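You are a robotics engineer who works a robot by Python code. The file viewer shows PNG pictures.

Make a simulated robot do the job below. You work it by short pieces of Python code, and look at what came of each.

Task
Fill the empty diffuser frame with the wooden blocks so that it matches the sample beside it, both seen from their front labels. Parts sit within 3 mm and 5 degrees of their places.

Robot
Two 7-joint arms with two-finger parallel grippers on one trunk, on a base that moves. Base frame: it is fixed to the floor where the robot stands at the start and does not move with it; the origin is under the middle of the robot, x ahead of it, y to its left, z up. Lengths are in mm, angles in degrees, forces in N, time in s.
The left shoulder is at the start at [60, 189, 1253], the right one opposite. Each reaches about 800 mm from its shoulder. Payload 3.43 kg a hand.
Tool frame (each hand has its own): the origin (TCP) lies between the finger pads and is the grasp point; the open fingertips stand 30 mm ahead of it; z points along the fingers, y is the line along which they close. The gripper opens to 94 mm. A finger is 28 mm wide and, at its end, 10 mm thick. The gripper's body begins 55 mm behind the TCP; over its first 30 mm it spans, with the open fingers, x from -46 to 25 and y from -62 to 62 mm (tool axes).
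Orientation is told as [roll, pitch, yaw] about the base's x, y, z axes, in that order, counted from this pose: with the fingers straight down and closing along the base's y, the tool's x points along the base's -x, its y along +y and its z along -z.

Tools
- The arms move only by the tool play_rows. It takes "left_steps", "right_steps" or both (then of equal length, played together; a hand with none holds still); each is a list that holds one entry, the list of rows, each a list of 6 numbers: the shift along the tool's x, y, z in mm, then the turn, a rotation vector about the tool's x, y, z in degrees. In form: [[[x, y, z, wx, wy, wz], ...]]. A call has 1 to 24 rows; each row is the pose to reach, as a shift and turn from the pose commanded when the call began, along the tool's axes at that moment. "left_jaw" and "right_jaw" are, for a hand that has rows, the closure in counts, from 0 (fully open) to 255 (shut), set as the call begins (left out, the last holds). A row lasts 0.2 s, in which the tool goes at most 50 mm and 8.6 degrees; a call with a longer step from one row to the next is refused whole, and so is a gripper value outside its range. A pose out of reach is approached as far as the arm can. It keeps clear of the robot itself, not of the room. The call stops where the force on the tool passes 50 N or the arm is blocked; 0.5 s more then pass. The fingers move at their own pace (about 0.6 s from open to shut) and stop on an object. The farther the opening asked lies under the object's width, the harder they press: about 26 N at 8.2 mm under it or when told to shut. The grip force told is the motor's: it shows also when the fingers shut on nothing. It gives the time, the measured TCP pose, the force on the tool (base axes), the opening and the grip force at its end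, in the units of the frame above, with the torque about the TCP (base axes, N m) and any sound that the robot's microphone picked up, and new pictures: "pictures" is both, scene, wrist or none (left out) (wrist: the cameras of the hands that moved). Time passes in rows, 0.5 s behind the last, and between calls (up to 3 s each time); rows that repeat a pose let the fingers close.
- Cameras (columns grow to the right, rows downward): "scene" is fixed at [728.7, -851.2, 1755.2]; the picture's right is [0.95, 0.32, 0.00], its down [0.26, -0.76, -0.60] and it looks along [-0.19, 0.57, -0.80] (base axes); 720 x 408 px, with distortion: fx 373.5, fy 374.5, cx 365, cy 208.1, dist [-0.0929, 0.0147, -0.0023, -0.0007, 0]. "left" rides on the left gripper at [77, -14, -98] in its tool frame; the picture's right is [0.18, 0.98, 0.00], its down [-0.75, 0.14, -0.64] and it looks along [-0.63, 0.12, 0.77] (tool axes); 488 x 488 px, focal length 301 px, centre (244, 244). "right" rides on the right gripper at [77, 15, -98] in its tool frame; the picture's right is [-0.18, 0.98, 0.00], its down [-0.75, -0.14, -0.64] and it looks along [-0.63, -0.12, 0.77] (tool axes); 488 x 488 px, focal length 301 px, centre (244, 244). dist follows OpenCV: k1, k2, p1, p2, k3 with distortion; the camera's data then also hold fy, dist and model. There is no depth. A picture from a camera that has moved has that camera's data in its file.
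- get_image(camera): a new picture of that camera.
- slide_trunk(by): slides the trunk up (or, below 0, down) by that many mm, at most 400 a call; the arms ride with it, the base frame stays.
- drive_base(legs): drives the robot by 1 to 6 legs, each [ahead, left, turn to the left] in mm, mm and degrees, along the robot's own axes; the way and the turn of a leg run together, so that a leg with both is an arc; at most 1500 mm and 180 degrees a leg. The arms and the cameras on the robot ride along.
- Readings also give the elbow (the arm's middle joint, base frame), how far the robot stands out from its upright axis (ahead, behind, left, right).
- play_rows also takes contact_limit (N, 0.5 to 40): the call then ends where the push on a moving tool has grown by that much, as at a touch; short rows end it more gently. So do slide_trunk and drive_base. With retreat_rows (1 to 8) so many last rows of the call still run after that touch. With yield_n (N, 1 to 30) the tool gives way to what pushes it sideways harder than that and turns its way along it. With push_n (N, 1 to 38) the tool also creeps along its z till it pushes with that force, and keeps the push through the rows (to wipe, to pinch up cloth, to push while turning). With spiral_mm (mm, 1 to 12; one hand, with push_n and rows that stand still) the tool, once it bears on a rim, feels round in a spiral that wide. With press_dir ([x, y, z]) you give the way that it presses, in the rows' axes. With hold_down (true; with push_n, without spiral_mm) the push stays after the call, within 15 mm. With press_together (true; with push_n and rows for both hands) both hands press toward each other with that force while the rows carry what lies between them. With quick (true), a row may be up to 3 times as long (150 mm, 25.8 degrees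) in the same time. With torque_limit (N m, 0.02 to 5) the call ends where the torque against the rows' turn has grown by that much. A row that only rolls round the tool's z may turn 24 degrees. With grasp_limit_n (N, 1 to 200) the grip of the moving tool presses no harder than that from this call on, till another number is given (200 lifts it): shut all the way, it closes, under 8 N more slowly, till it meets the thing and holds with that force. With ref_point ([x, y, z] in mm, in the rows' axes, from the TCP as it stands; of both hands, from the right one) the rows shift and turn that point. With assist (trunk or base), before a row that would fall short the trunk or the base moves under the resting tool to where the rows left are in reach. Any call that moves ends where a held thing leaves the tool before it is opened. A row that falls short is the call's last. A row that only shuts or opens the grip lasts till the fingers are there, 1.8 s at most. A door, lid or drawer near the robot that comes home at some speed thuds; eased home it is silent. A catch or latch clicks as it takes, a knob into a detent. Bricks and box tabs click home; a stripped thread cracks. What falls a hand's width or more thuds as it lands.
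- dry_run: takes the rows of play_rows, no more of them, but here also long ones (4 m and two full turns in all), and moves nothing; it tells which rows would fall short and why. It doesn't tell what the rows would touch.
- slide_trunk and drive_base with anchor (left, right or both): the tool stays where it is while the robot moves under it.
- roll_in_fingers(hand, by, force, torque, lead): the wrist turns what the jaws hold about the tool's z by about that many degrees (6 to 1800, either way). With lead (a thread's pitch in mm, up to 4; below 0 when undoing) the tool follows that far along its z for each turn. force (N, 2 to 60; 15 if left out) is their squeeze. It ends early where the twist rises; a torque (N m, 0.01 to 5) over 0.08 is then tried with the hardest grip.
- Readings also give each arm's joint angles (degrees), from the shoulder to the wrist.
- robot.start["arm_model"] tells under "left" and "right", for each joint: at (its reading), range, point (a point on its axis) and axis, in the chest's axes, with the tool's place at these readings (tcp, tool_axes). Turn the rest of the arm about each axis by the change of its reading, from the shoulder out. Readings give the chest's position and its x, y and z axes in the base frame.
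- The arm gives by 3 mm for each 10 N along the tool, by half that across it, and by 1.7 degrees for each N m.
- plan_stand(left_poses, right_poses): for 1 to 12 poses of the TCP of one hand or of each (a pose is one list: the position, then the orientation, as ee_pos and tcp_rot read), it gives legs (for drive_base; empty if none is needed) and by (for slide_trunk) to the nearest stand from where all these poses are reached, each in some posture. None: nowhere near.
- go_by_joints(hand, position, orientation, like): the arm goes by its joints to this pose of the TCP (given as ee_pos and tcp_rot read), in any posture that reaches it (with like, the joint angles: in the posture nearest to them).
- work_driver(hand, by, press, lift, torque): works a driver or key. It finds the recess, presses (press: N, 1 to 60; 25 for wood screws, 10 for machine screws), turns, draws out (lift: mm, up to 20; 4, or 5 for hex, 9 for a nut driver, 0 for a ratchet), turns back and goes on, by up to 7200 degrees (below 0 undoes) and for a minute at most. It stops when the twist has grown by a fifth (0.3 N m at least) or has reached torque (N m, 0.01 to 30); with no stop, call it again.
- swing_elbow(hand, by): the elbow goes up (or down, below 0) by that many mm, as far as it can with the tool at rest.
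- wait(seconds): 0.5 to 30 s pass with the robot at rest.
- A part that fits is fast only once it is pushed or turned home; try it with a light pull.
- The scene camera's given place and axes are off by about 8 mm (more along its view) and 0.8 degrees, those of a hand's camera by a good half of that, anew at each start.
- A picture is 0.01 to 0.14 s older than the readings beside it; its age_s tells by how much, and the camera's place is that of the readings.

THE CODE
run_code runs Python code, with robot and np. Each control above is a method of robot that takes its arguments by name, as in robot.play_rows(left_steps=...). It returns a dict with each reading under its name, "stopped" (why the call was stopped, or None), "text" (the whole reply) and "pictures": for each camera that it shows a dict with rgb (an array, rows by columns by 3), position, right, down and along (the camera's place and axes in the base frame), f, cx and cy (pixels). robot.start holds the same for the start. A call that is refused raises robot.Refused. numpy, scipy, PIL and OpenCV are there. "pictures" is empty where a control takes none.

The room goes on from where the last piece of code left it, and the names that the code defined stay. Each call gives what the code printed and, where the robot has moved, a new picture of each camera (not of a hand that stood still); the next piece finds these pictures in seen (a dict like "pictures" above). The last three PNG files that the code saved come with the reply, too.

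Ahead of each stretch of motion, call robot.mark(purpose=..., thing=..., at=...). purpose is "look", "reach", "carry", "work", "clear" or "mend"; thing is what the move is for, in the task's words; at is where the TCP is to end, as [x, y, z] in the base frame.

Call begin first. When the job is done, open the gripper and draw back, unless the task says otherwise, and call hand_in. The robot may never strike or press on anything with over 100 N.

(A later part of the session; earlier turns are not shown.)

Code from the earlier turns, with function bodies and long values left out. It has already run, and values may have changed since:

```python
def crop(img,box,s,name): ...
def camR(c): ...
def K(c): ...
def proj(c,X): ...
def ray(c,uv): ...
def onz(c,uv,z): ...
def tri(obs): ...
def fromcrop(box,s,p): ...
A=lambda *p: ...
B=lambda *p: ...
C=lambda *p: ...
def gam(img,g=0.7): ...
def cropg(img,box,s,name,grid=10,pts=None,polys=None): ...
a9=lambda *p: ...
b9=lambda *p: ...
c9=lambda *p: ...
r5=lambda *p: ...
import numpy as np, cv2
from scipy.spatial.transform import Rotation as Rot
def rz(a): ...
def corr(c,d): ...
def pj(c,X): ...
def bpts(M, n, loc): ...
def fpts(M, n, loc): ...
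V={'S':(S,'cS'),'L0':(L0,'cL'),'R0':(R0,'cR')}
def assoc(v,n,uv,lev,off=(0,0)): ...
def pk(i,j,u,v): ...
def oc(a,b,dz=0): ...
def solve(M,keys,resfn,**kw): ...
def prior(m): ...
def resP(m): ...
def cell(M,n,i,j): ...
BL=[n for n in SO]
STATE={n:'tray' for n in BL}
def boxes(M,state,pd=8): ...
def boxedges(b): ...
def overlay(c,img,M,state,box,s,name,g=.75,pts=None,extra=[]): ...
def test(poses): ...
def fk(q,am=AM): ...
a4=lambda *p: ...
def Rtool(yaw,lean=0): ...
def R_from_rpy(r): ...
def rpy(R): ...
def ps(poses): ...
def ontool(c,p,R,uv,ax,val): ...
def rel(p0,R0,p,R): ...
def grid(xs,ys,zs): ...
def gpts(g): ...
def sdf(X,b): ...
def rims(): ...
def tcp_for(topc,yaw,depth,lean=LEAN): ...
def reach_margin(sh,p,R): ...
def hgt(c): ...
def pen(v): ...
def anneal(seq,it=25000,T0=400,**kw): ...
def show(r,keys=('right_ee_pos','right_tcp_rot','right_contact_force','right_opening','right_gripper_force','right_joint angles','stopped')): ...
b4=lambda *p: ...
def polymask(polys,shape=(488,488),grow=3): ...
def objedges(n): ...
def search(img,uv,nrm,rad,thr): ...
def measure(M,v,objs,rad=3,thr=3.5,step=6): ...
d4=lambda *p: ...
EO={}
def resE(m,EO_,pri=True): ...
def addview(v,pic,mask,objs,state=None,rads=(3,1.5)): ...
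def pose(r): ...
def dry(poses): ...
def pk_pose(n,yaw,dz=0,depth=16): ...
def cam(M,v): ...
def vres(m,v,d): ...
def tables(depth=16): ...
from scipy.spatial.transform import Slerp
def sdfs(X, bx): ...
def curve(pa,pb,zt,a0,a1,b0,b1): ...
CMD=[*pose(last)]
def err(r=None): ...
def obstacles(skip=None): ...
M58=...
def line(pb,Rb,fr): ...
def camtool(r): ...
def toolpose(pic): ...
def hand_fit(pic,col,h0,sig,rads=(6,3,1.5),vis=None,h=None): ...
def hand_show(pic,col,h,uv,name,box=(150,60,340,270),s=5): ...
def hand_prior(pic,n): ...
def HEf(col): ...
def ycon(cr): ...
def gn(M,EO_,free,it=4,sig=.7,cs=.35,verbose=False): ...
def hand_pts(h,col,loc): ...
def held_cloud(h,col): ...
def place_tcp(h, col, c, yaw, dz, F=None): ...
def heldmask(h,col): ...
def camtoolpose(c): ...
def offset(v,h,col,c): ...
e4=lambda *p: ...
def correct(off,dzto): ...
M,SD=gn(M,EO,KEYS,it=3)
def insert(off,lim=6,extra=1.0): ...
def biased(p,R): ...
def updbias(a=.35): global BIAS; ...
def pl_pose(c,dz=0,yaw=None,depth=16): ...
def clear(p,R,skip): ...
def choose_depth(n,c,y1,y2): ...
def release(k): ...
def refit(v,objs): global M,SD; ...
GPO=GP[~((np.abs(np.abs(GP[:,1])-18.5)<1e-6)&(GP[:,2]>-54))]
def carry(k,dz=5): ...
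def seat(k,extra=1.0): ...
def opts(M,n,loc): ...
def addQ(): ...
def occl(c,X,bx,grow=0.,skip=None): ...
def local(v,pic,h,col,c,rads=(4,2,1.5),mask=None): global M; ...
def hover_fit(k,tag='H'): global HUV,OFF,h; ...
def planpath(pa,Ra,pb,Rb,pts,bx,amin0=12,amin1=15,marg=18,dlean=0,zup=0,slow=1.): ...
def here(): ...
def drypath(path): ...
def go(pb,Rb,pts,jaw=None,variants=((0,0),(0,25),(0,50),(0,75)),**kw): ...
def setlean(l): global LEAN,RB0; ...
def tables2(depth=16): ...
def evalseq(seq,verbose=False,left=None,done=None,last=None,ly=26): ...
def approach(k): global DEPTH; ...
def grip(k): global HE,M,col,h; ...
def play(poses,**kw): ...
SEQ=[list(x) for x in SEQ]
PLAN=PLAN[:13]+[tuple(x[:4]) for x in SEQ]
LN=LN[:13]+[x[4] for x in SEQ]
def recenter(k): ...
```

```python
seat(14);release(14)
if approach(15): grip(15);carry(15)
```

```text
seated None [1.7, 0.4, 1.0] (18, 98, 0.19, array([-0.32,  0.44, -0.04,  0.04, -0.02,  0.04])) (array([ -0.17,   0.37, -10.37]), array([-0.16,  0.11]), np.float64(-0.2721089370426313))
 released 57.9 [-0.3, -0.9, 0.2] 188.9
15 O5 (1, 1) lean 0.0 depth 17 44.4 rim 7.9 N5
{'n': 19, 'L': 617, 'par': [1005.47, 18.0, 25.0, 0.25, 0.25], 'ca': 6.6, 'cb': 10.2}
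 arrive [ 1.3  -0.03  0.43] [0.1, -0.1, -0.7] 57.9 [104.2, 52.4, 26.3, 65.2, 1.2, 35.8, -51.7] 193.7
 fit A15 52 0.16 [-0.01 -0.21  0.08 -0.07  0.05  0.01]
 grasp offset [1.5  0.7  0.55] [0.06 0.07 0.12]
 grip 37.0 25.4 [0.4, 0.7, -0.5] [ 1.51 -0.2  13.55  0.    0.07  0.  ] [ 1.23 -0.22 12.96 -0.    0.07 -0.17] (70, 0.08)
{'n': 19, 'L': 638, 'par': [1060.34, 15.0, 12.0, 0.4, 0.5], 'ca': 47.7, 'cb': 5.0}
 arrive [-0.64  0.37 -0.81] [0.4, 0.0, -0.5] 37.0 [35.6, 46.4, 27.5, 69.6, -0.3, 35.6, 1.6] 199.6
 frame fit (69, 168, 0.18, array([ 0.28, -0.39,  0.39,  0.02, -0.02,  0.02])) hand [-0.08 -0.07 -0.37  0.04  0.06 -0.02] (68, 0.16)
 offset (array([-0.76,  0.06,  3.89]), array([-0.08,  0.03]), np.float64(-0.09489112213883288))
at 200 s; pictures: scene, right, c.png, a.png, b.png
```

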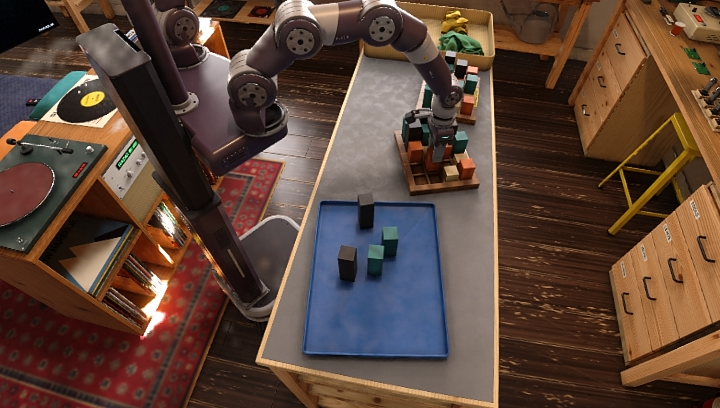

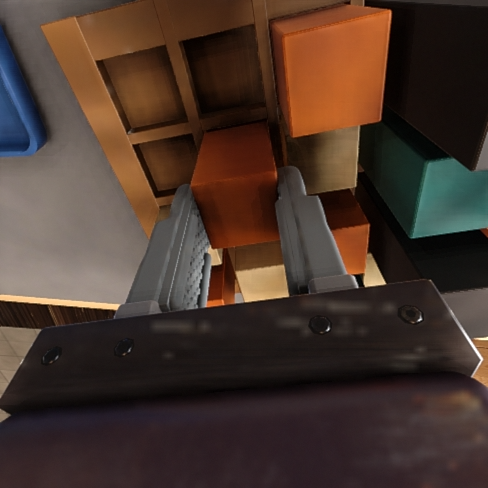

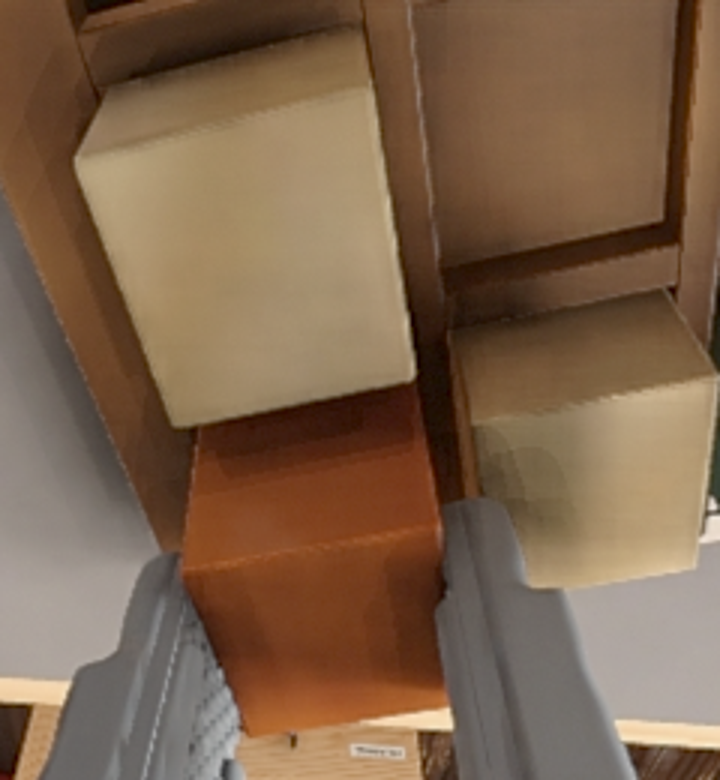

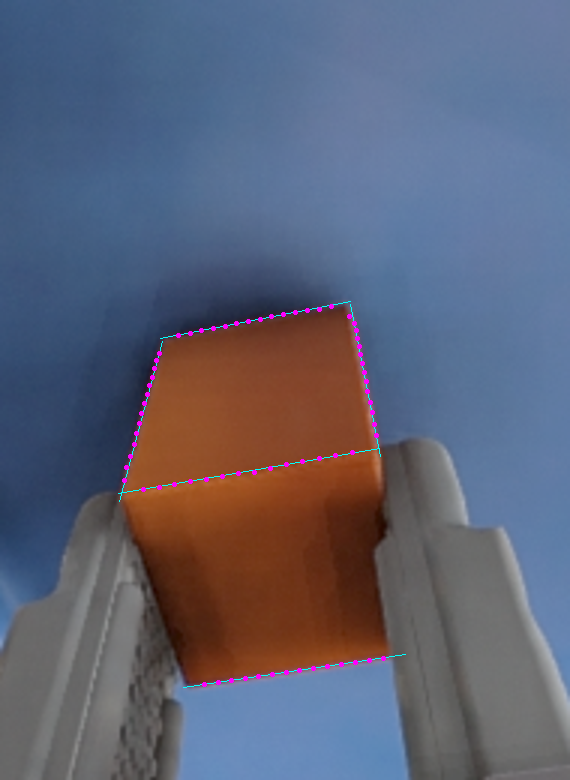

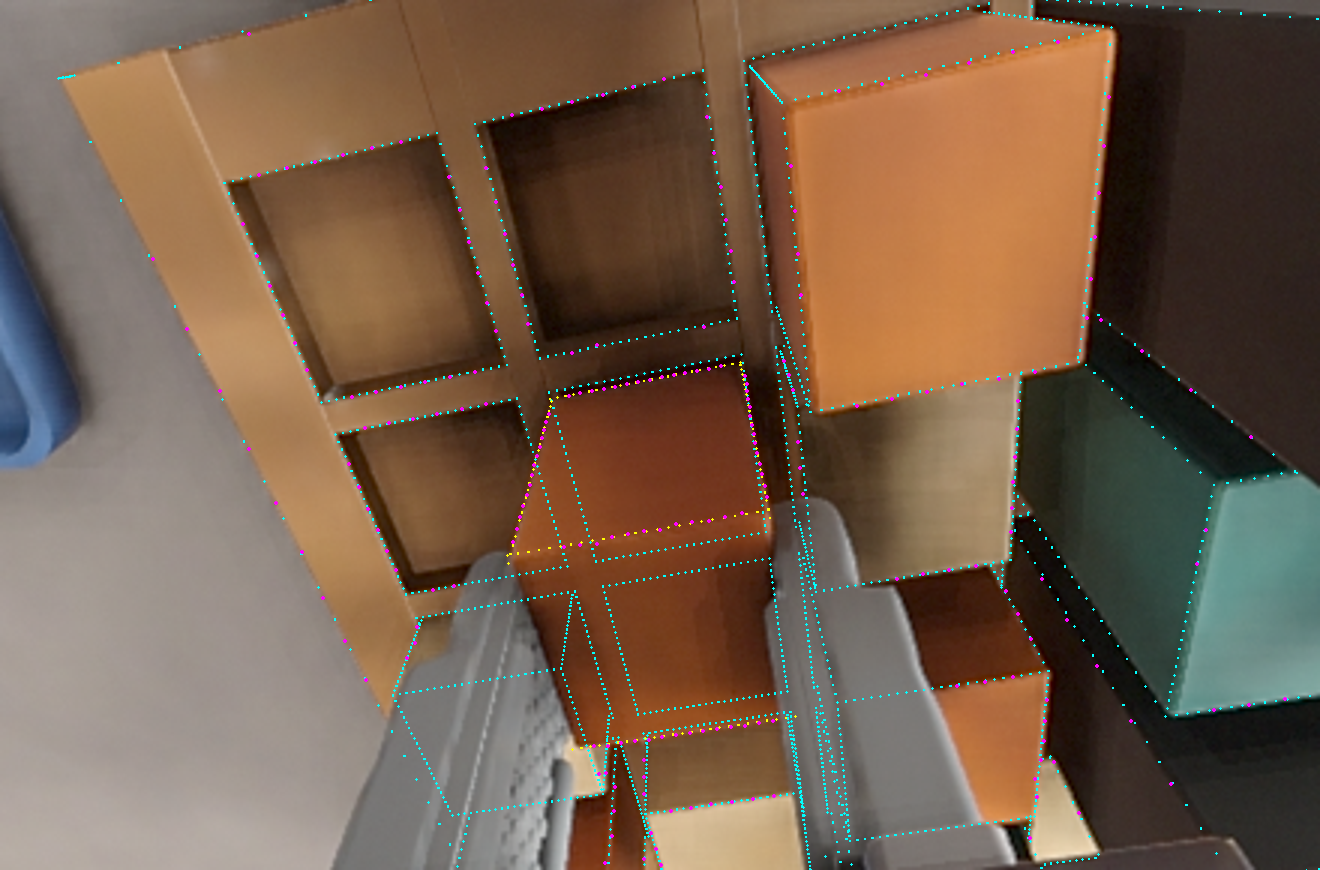

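```python
seat(15);release(15)
if approach(16): grip(16);carry(16)
```

```text
seated None [0.2, -0.6, 2.2] (70, 157, 0.18, array([ 0.52, -0.15, -0.38,  0.05, -0.06,  0.  ])) (array([-0.18,  0.31, -9.42]), array([-0.06, -0.03]), np.float64(-0.09367827809112583))
 released 58.0 [-0.4, 0.5, -0.9] 201.6
16 G2 (0, 0) lean 0.0 depth 24 17.9 G3 13.3 O5
{'n': 19, 'L': 387, 'par': [1011.96, 18.0, 25.0, 0.5, 0.25], 'ca': 7.5, 'cb': 10.2}
 arrive [ 0.27 -0.16 -0.86] [0.2, -0.6, -0.1] 58.0 [78.3, 32.6, 38.2, 87.8, 1.0, 20.8, 52.4] 205.8
 fit A16 76 0.15 [ 0.17 -0.14  0.13  0.   -0.01 -0.  ]
 grasp offset [ 0.94 -0.44 -0.49] [0.05 0.02 0.08]
 grip 36.9 25.9 [0.4, -0.6, -0.6] [ 0.94 -0.2   5.51  0.    0.02  0.  ] [ 1.05 -0.18  5.15 -0.02  0.05  0.04] (65, 0.12)
{'n': 18, 'L': 311, 'par': [1024.3, 15.0, 12.0, 0.5, 0.5], 'ca': 18.2, 'cb': 5.0}
 arrive [-0.07  0.72  0.3 ] [-0.1, 0.5, 0.0] 36.9 [41.8, 35.8, 32.4, 81.0, 0.0, 29.9, -4.5] 210.7
 frame fit (40, 156, 0.21, array([-0.15, -1.  ,  0.21, -0.13,  0.04,  0.11])) hand [ 0.04  0.11  0.03  0.02  0.07 -0.07] (67, 0.14)
 offset (array([-0.02,  0.12,  4.39]), array([ 0.07, -0.04]), np.float64(-0.2029719324382242))
at 211 s; pictures: scene, right, c.png, a.png, b.png
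```

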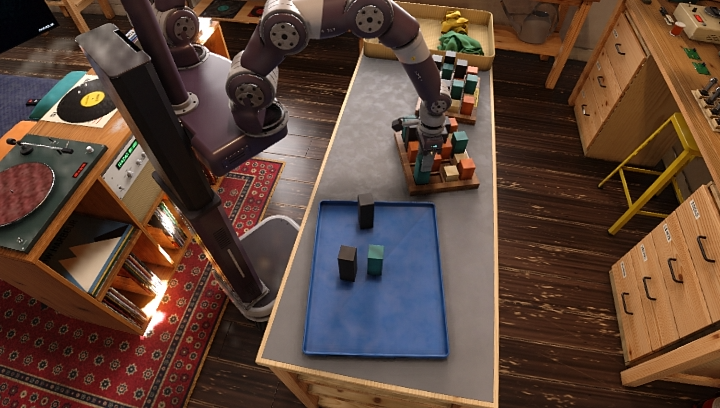

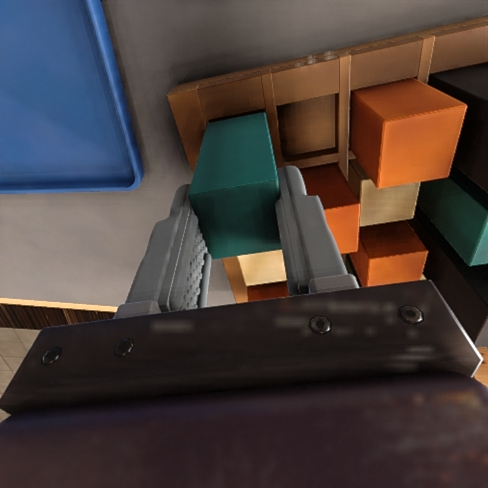

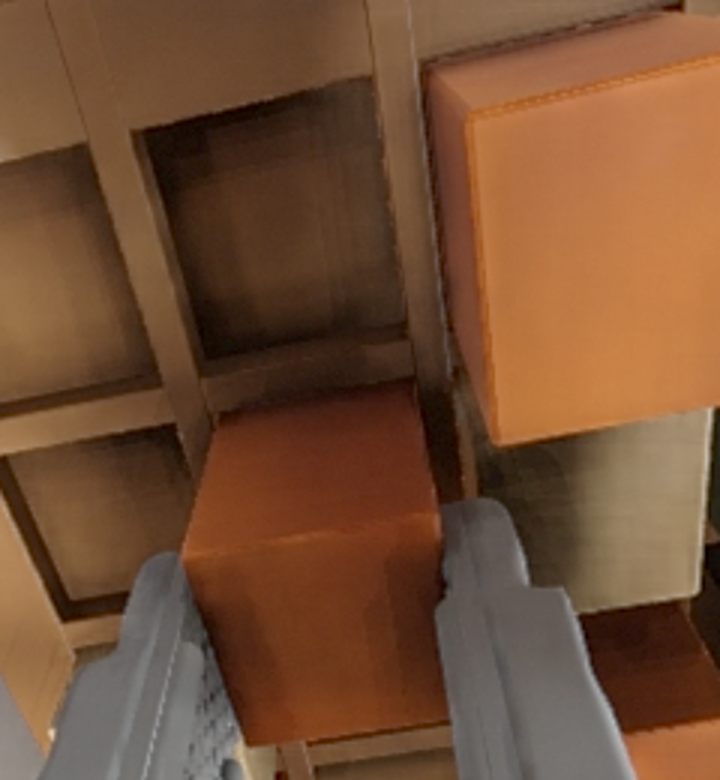

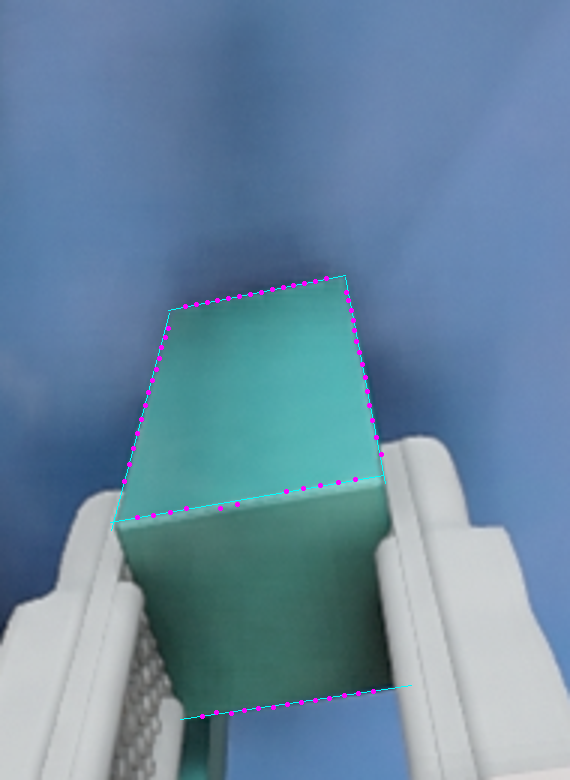

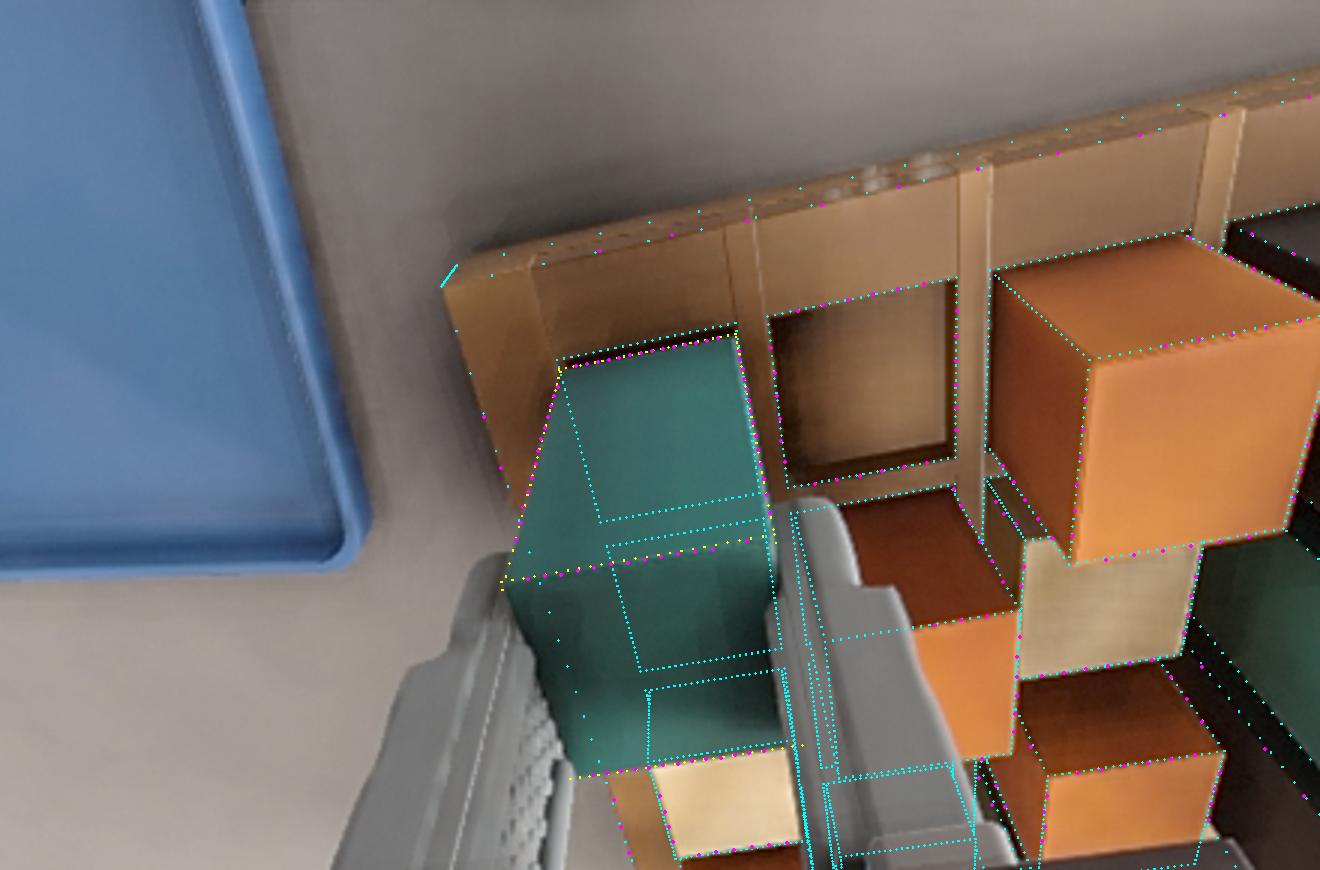

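```python
seat(16);release(16)
if approach(17): grip(17);carry(17)
```

```text
seated None [0.8, 0.4, 1.7] (39, 133, 0.25, array([-0.04, -0.14,  0.16,  0.03,  0.02,  0.08])) (array([ -0.24,  -0.56, -10.01]), array([-0.07, -0.02]), np.float64(0.23558080501880596))
 released 57.9 [0.9, -0.2, -0.4] 212.6
17 G3 (2, 1) lean 5.0 depth 16 29.1 K4 7.9 O2
{'n': 14, 'L': 389, 'par': [1019.98, 18.0, 25.0, 0.12, 0.5], 'ca': 9.9, 'cb': 10.2}
 arrive [-0.18  0.95  0.22] [-0.3, 0.0, -0.3] 57.9 [90.1, 28.5, 41.4, 89.3, 12.4, 16.8, -51.1] 215.7
 fit A17 62 0.36 [-0.47 -0.7  -0.37 -0.2   0.01 -0.02]
 grasp offset [ 0.21 -0.02  0.03] [-0.03 -0.24  0.25]
 grip 37.1 25.8 [-0.8, 0.5, 2.7] [ 0.53 -0.2  15.83  0.    0.02  0.  ] [-0.81 -0.92 14.62 -0.12  0.35  0.08] (55, 0.11)
{'n': 17, 'L': 550, 'par': [1089.84, 15.0, 23.32, 0.5, 0.12], 'ca': 26.8, 'cb': 5.0}
 arrive [-0.3  -0.4   0.22] [0.5, -1.1, -1.6] 37.1 [35.9, 47.8, 24.1, 64.9, 0.3, 37.2, 1.0] 220.9
 frame fit (21, 164, 0.25, array([ 0.12,  0.03, -0.2 ,  0.05, -0.05,  0.02])) hand [-0.06  0.65 -0.01  0.13 -0.01 -0.09] (42, 0.11)
 offset (array([-0.43,  0.74,  4.39]), array([ 0.05, -0.43]), np.float64(-0.023949760045411495))
at 221 s; pictures: scene, right, c.png, a.png, b.png
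```

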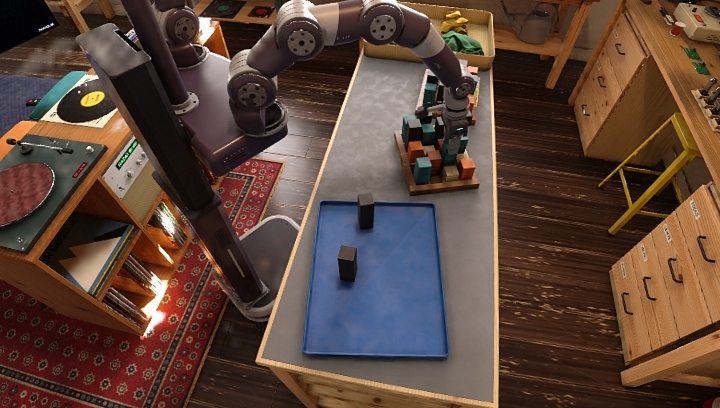

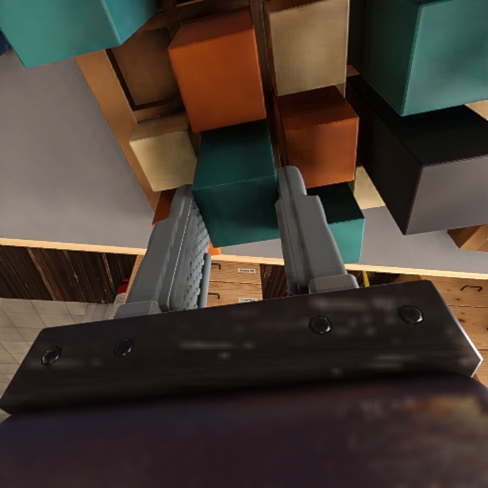

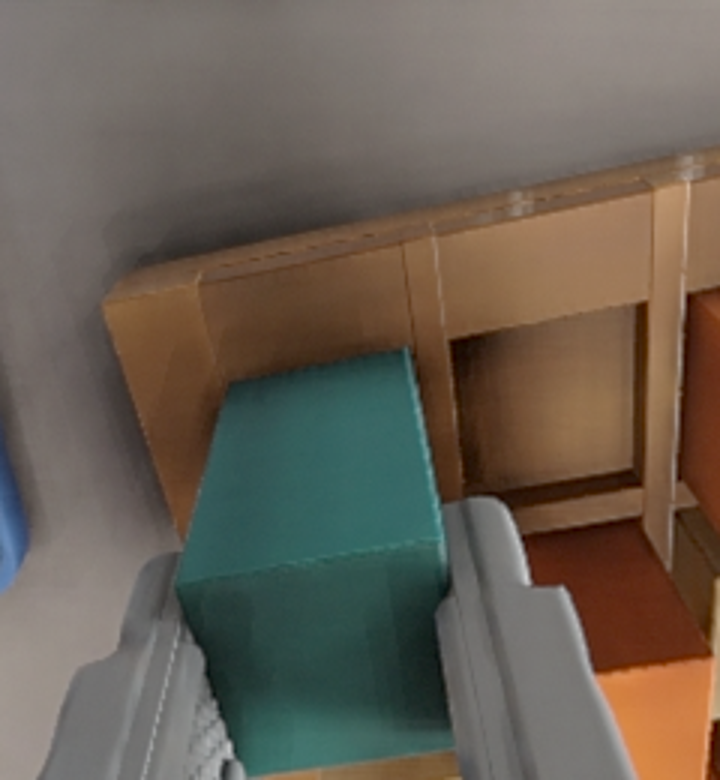

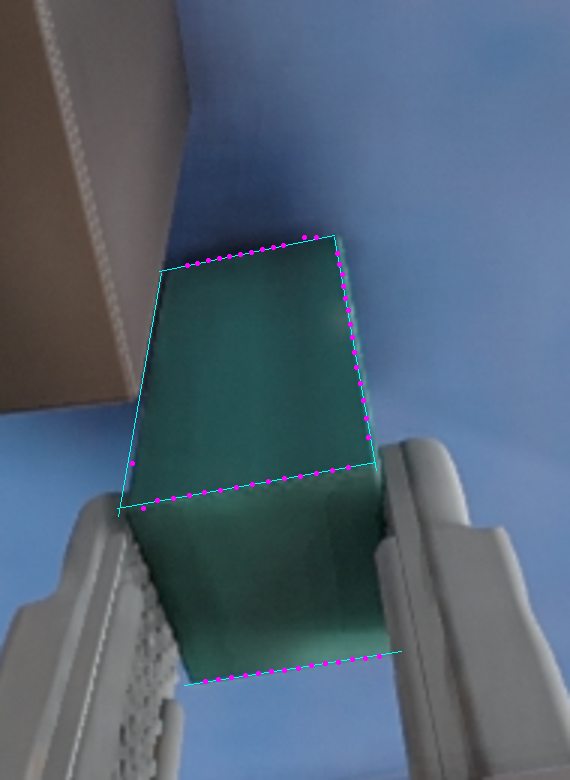

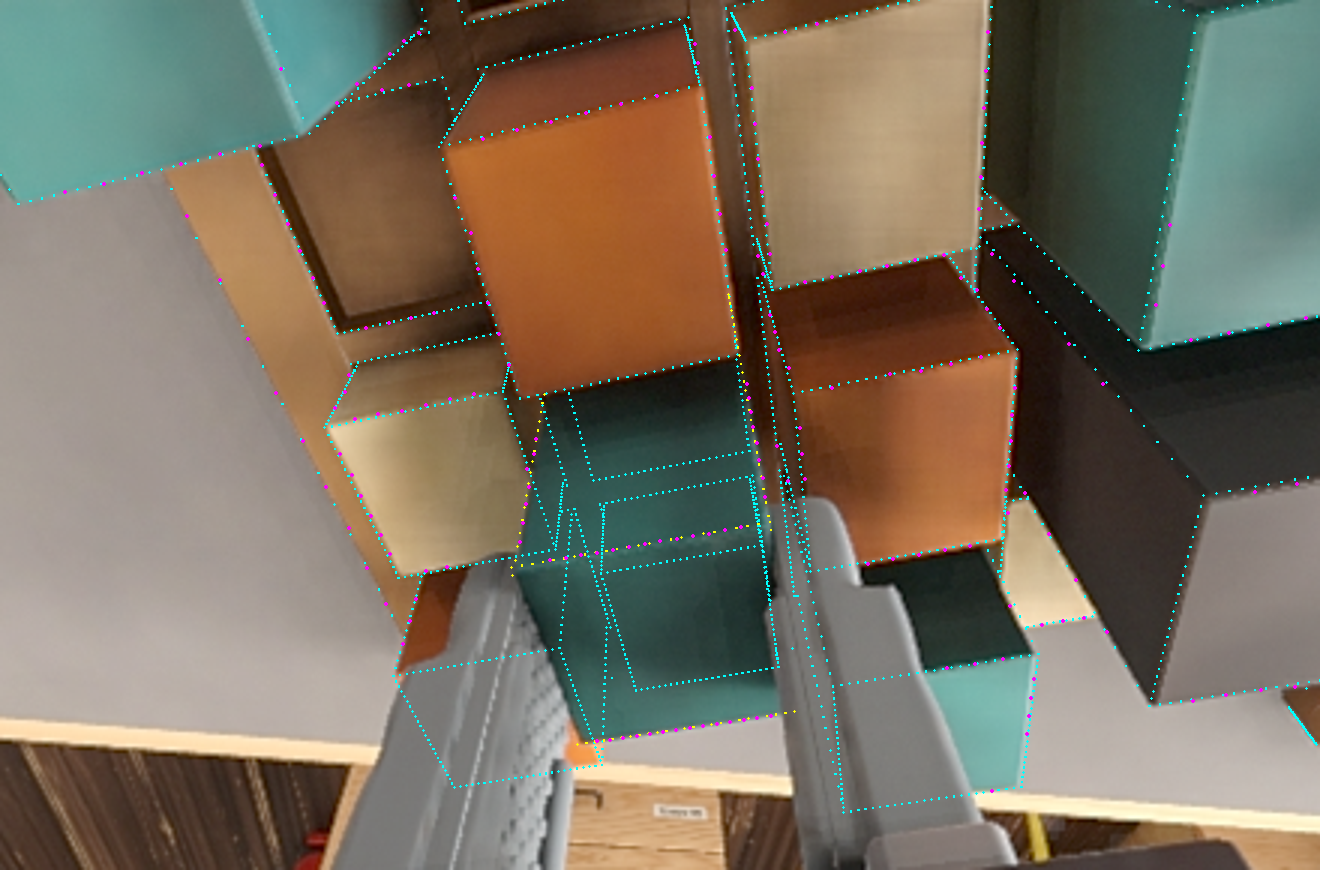

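```python
seat(17);release(17)
if approach(18): grip(18);carry(18)
```

```text
seated None [0.5, -0.5, -0.8] (22, 159, 0.2, array([-0.26, -0.12,  0.3 ,  0.02,  0.01,  0.03])) (array([-0.05, -0.04, -9.89]), array([-0.17,  0.13]), np.float64(-0.06714075408380893))
 released 58.2 [-0.5, 0.5, -0.3] 222.7
18 K1 (0, 1) lean 0.0 depth 17 83.2 rim 7.6 G2
{'n': 14, 'L': 388, 'par': [1043.62, 18.0, 25.0, 0.5, 0.5], 'ca': 7.8, 'cb': 10.2}
 arrive [-0.69 -0.97 -0.02] [0.6, 0.4, -0.6] 58.2 [70.4, 13.9, 46.4, 108.6, 1.5, 10.4, -37.1] 225.8
 fit A18 47 0.17 [-0.18 -0.3   0.53  0.02 -0.1  -0.01]
 grasp offset [-1.1   0.43 -0.94] [-0.07  0.03 -0.28]
 grip 37.5 25.6 [-0.1, 1.0, -0.5] [-1.09 -0.2  12.06  0.    0.03  0.  ] [-1.93 -0.4  12.31  0.22  0.26  0.21] (67, 0.16)
{'n': 15, 'L': 415, 'par': [1120.11, 15.0, 70.69, 0.5, 0.25], 'ca': 40.6, 'cb': 5.0}
 arrive [ 1.05 -0.07 -1.72] [-0.1, -0.5, -1.6] 37.5 [35.5, 31.4, 30.9, 84.3, -0.4, 32.5, 2.1] 230.4
 frame fit (14, 177, 0.19, array([ 0.07, -0.46,  0.15,  0.02, -0.07,  0.1 ])) hand [ 0.06  0.09 -0.16  0.21  0.09 -0.1 ] (69, 0.35)
 offset (array([ 0.29, -0.07,  4.15]), array([ 0.04, -0.36]), np.float64(-0.07966585520004088))
at 230 s; pictures: scene, right, c.png, a.png, b.png
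```

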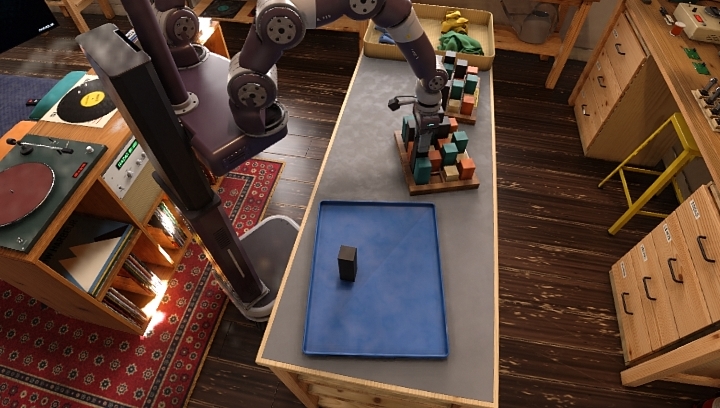

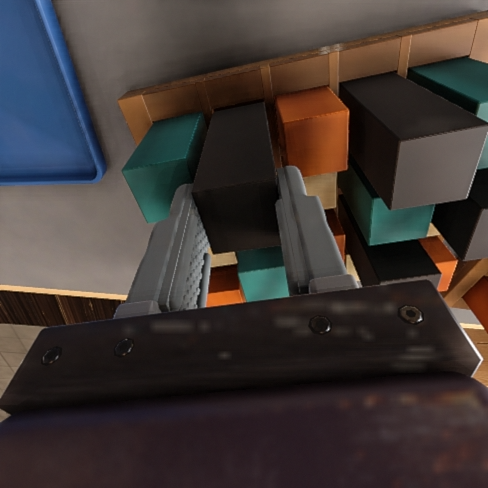

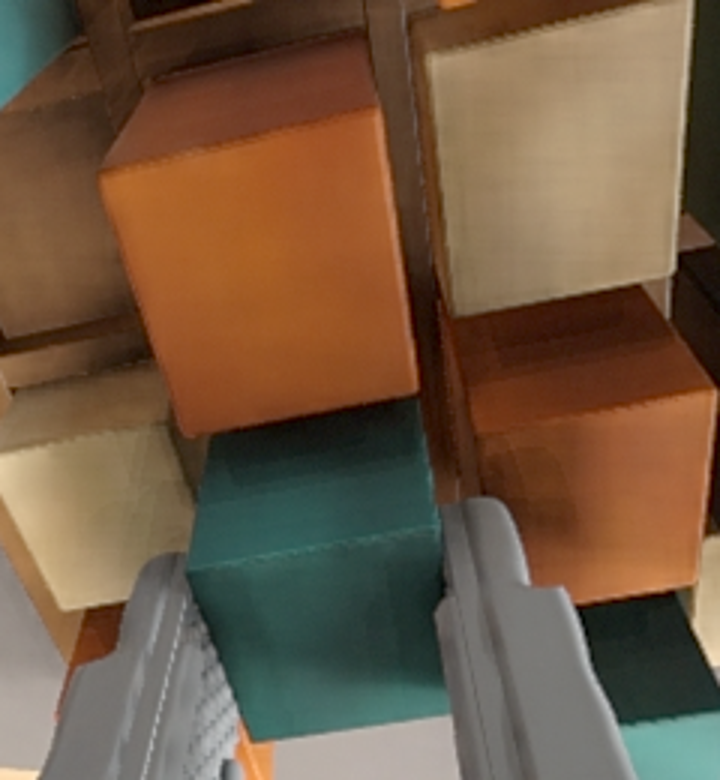

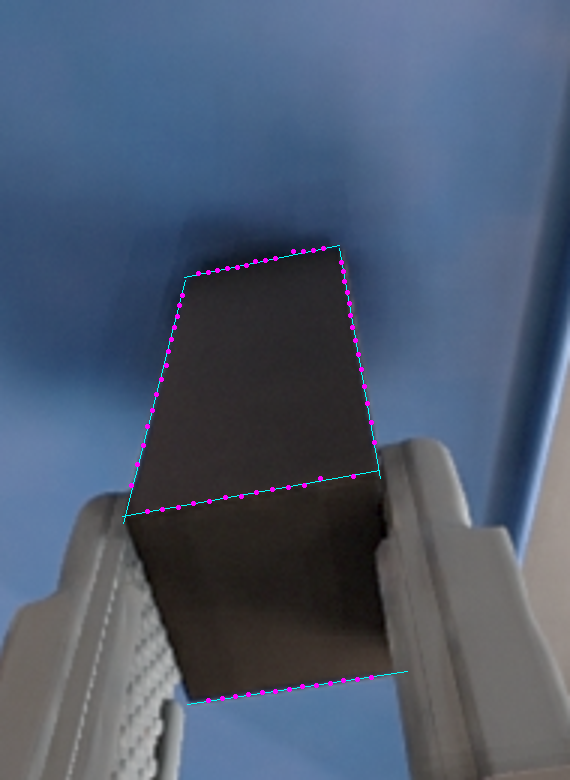

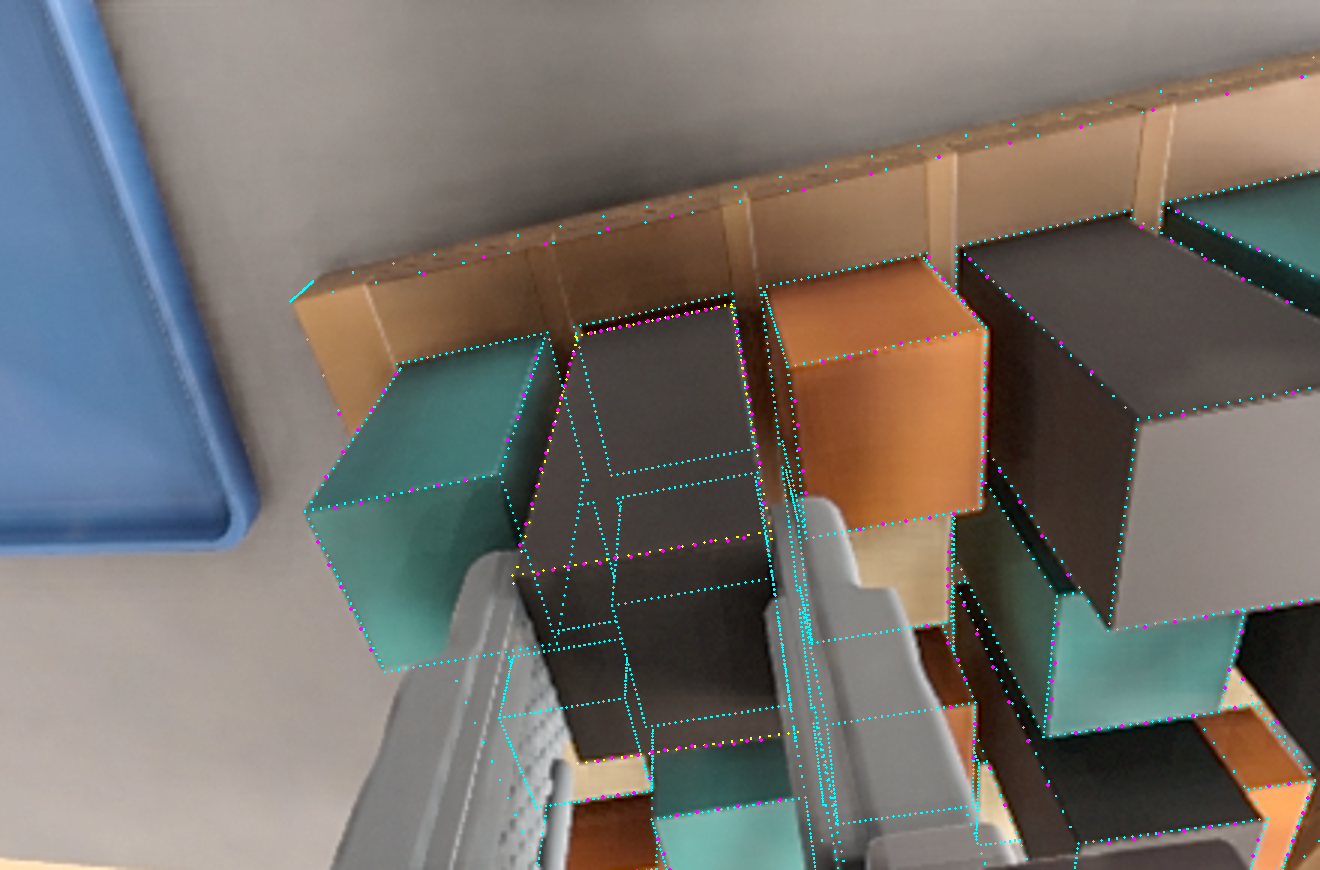

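```python
seat(18);release(18)
if approach(19): grip(19);carry(19)
```

```text
seated None [1.1, -0.9, 1.3] (15, 148, 0.15, array([-0.08, -0.46, -0.02,  0.02, -0.04,  0.04])) (array([ -0.35,   0.1 , -10.5 ]), array([-0.02,  0.19]), np.float64(0.002915051150466752))
 released 58.3 [-0.2, 0.2, -0.5] 232.3
19 K4 (1, 0) lean 0.0 depth 24 99.4 rim 13.2 K1
{'n': 16, 'L': 470, 'par': [1046.17, 18.0, 25.0, 0.12, 0.4], 'ca': 6.3, 'cb': 10.2}
 arrive [ 0.83 -0.44  0.53] [0.6, -0.2, 0.1] 58.3 [98.1, 24.8, 39.4, 96.5, 1.6, 18.8, -43.5] 235.9
 fit A19 38 0.15 [-0.21  0.1   0.14  0.05  0.02 -0.02]
 grasp offset [-0.25  0.26  0.95] [-0.16  0.08  0.03]
 grip 37.4 25.5 [1.2, -0.2, 0.2] [-0.24 -0.2   6.95  0.    0.08  0.  ] [-0.67 -0.34  6.83  0.04  0.18 -0.01] (67, 0.21)
{'n': 18, 'L': 561, 'par': [1114.25, 15.0, 70.35, 0.5, 0.12], 'ca': 65.8, 'cb': 5.0}
 arrive [-1.51  0.75  1.65] [-0.1, -0.3, -1.5] 37.4 [41.3, 40.7, 25.5, 73.6, 0.0, 39.1, -4.3] 240.9
 frame fit (1, 163, 0.16, array([-0.07,  0.42,  0.47,  0.06,  0.02,  0.02])) hand [-0.12 -0.11  0.04  0.   -0.06  0.02] (38, 0.11)
 offset (array([-0.3 ,  0.2 ,  4.72]), array([-0.13, -0.08]), np.float64(0.09564281954964571))
at 241 s; pictures: scene, right, c.png, a.png, b.png
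```

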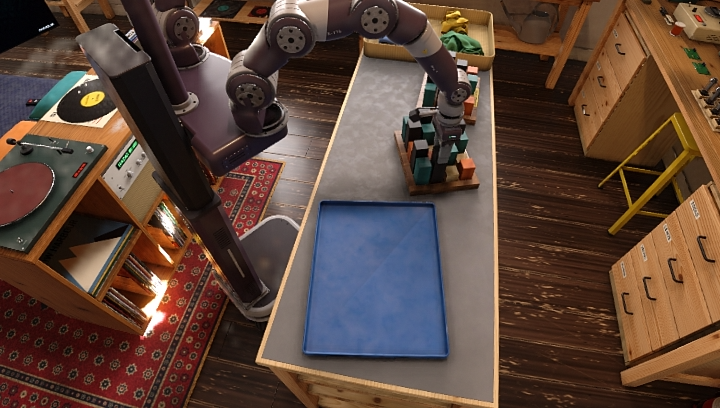

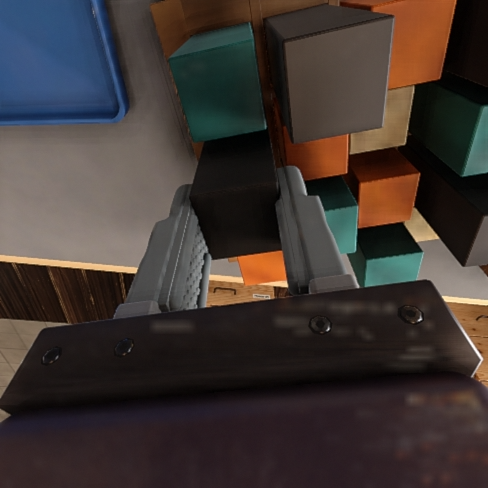

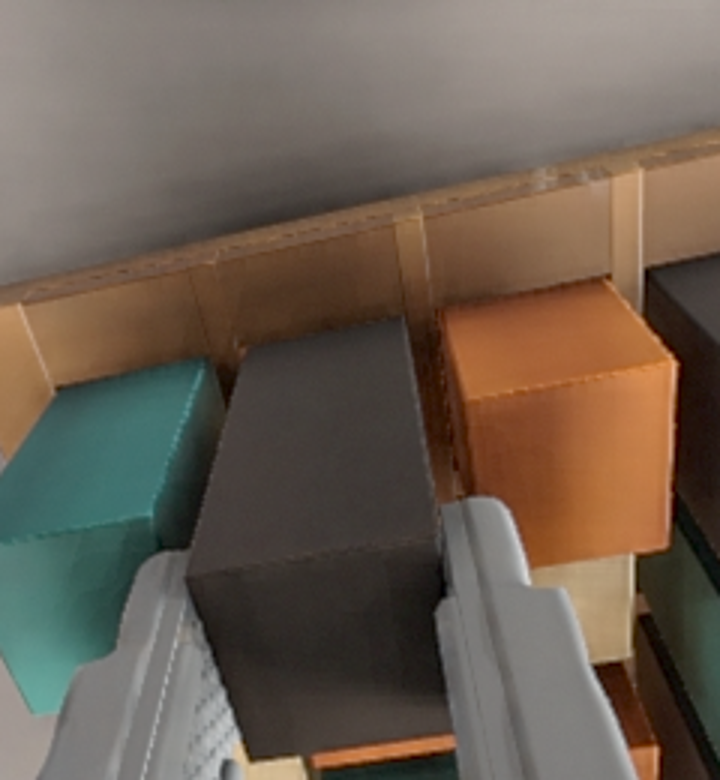

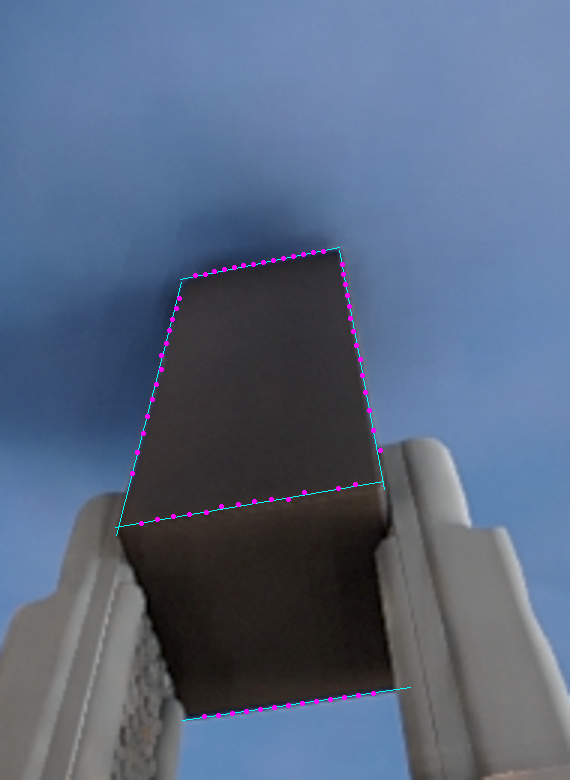

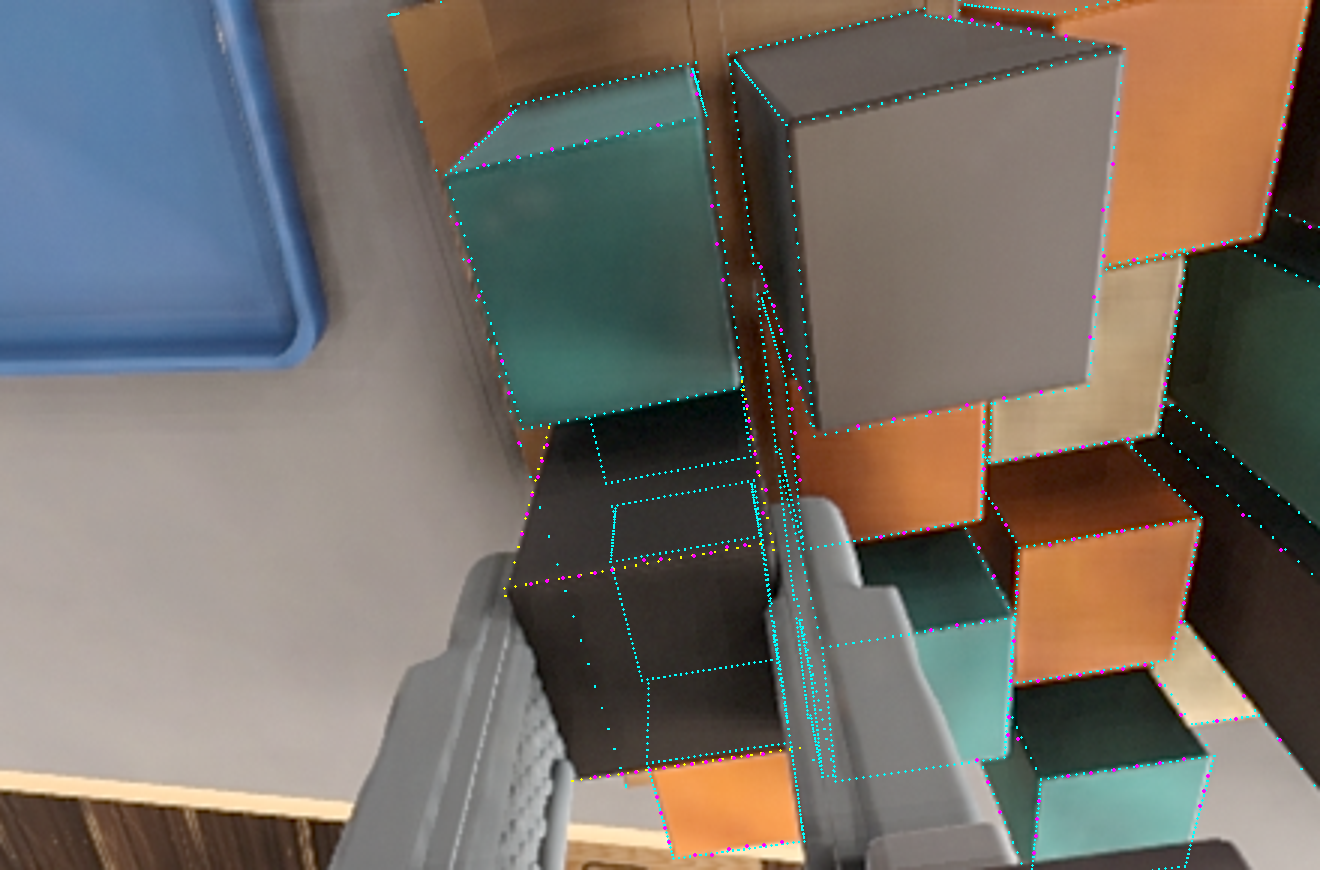

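```python
seat(19);release(19)
pa,Ra=here();pb=np.array([565.,-75,1135]);Rb=Rtool(28,0)
t=np.linspace(0,1,9)[1:];t=3*t*t-2*t**3
P0,P1,P2,P3=pa,pa+[0,0,95],np.r_[pa[:2],1135],pb
sl=Slerp([0,1],Rot.from_matrix([Ra,Rb]))
path=[((1-u)**3*P0+3*u*(1-u)**2*P1+3*u*u*(1-u)*P2+u**3*P3,sl(u**3).as_matrix()) for u in np.interp(np.arange(1,11)/10,[0,.2,.8,1],[0,.08,.88,1])]
print(np.array([p for p,R in path]),sdfs(np.array([GPO@R.T+p for p,R in path]),obstacles()),drypath(path))
robot.mark(purpose='clear',thing='diffuser frame',at=pb.tolist())
r=play([biased(p,R) for p,R in path],pics='both');show(r)
pic=r['pictures']['right'];print(local('END',pic,None,None,None,mask=M58))
overlay(cam(M,'END'),pic['rgb'],M,STATE,(60,30,488,320),3,'a.png')
Send=np.mean([robot.get_image(camera='scene')['pictures']['scene']['rgb'].astype(float) for i in range(8)],0).astype(np.uint8)
overlay(cam(M,'S'),Send,M,STATE,(385,45,500,200),7,'b.png')
cropg(gam(Send),(385,45,500,200),7,'c.png')
```

```text
seated None [0.5, -0.4, 0.7] (0, 146, 0.16, array([-0.02,  0.4 ,  0.34, -0.02,  0.07,  0.08])) (array([  0.57,  -0.63, -10.32]), array([-0.21,  0.14]), np.float64(0.025208084293950606))
 released 58.1 [0.6, -0.3, 1.2] 242.7
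[[ 719.2   -92.68 1009.55]
 [ 719.13  -92.67 1020.19]
 [ 717.71  -92.51 1052.03]
 [ 712.78  -91.94 1078.44]
 [ 702.16  -90.72 1099.6 ]
 [ 683.63  -88.6  1115.66]
 [ 655.02  -85.32 1126.8 ]
 [ 614.12  -80.63 1133.18]
 [ 591.13  -78.   1134.55]
 [ 565.    -75.   1135.  ]] [   9.51    9.47   31.46 1000.   1000.   1000.   1000.   1000.   1000.   1000.  ] every row is in reach
{'ee_pos': [564.4, -76.3, 1135.6], 'tcp_rot': [-0.2, -0.1, 27.7], 'contact_force': [0.6, -0.6, 0.4], 'opening': 58.1, 'gripper_force': 0.0, 'joint angles': [28.6, 4.9, 29.5, 104.7, -0.6, 40.1, 7.1], 'stopped': None}
(18, 253, 0.22, array([-0.22,  0.01, -0.25,  0.02,  0.03,  0.08]))
at 245 s; pictures: scene, right, a.png, b.png, c.png
```

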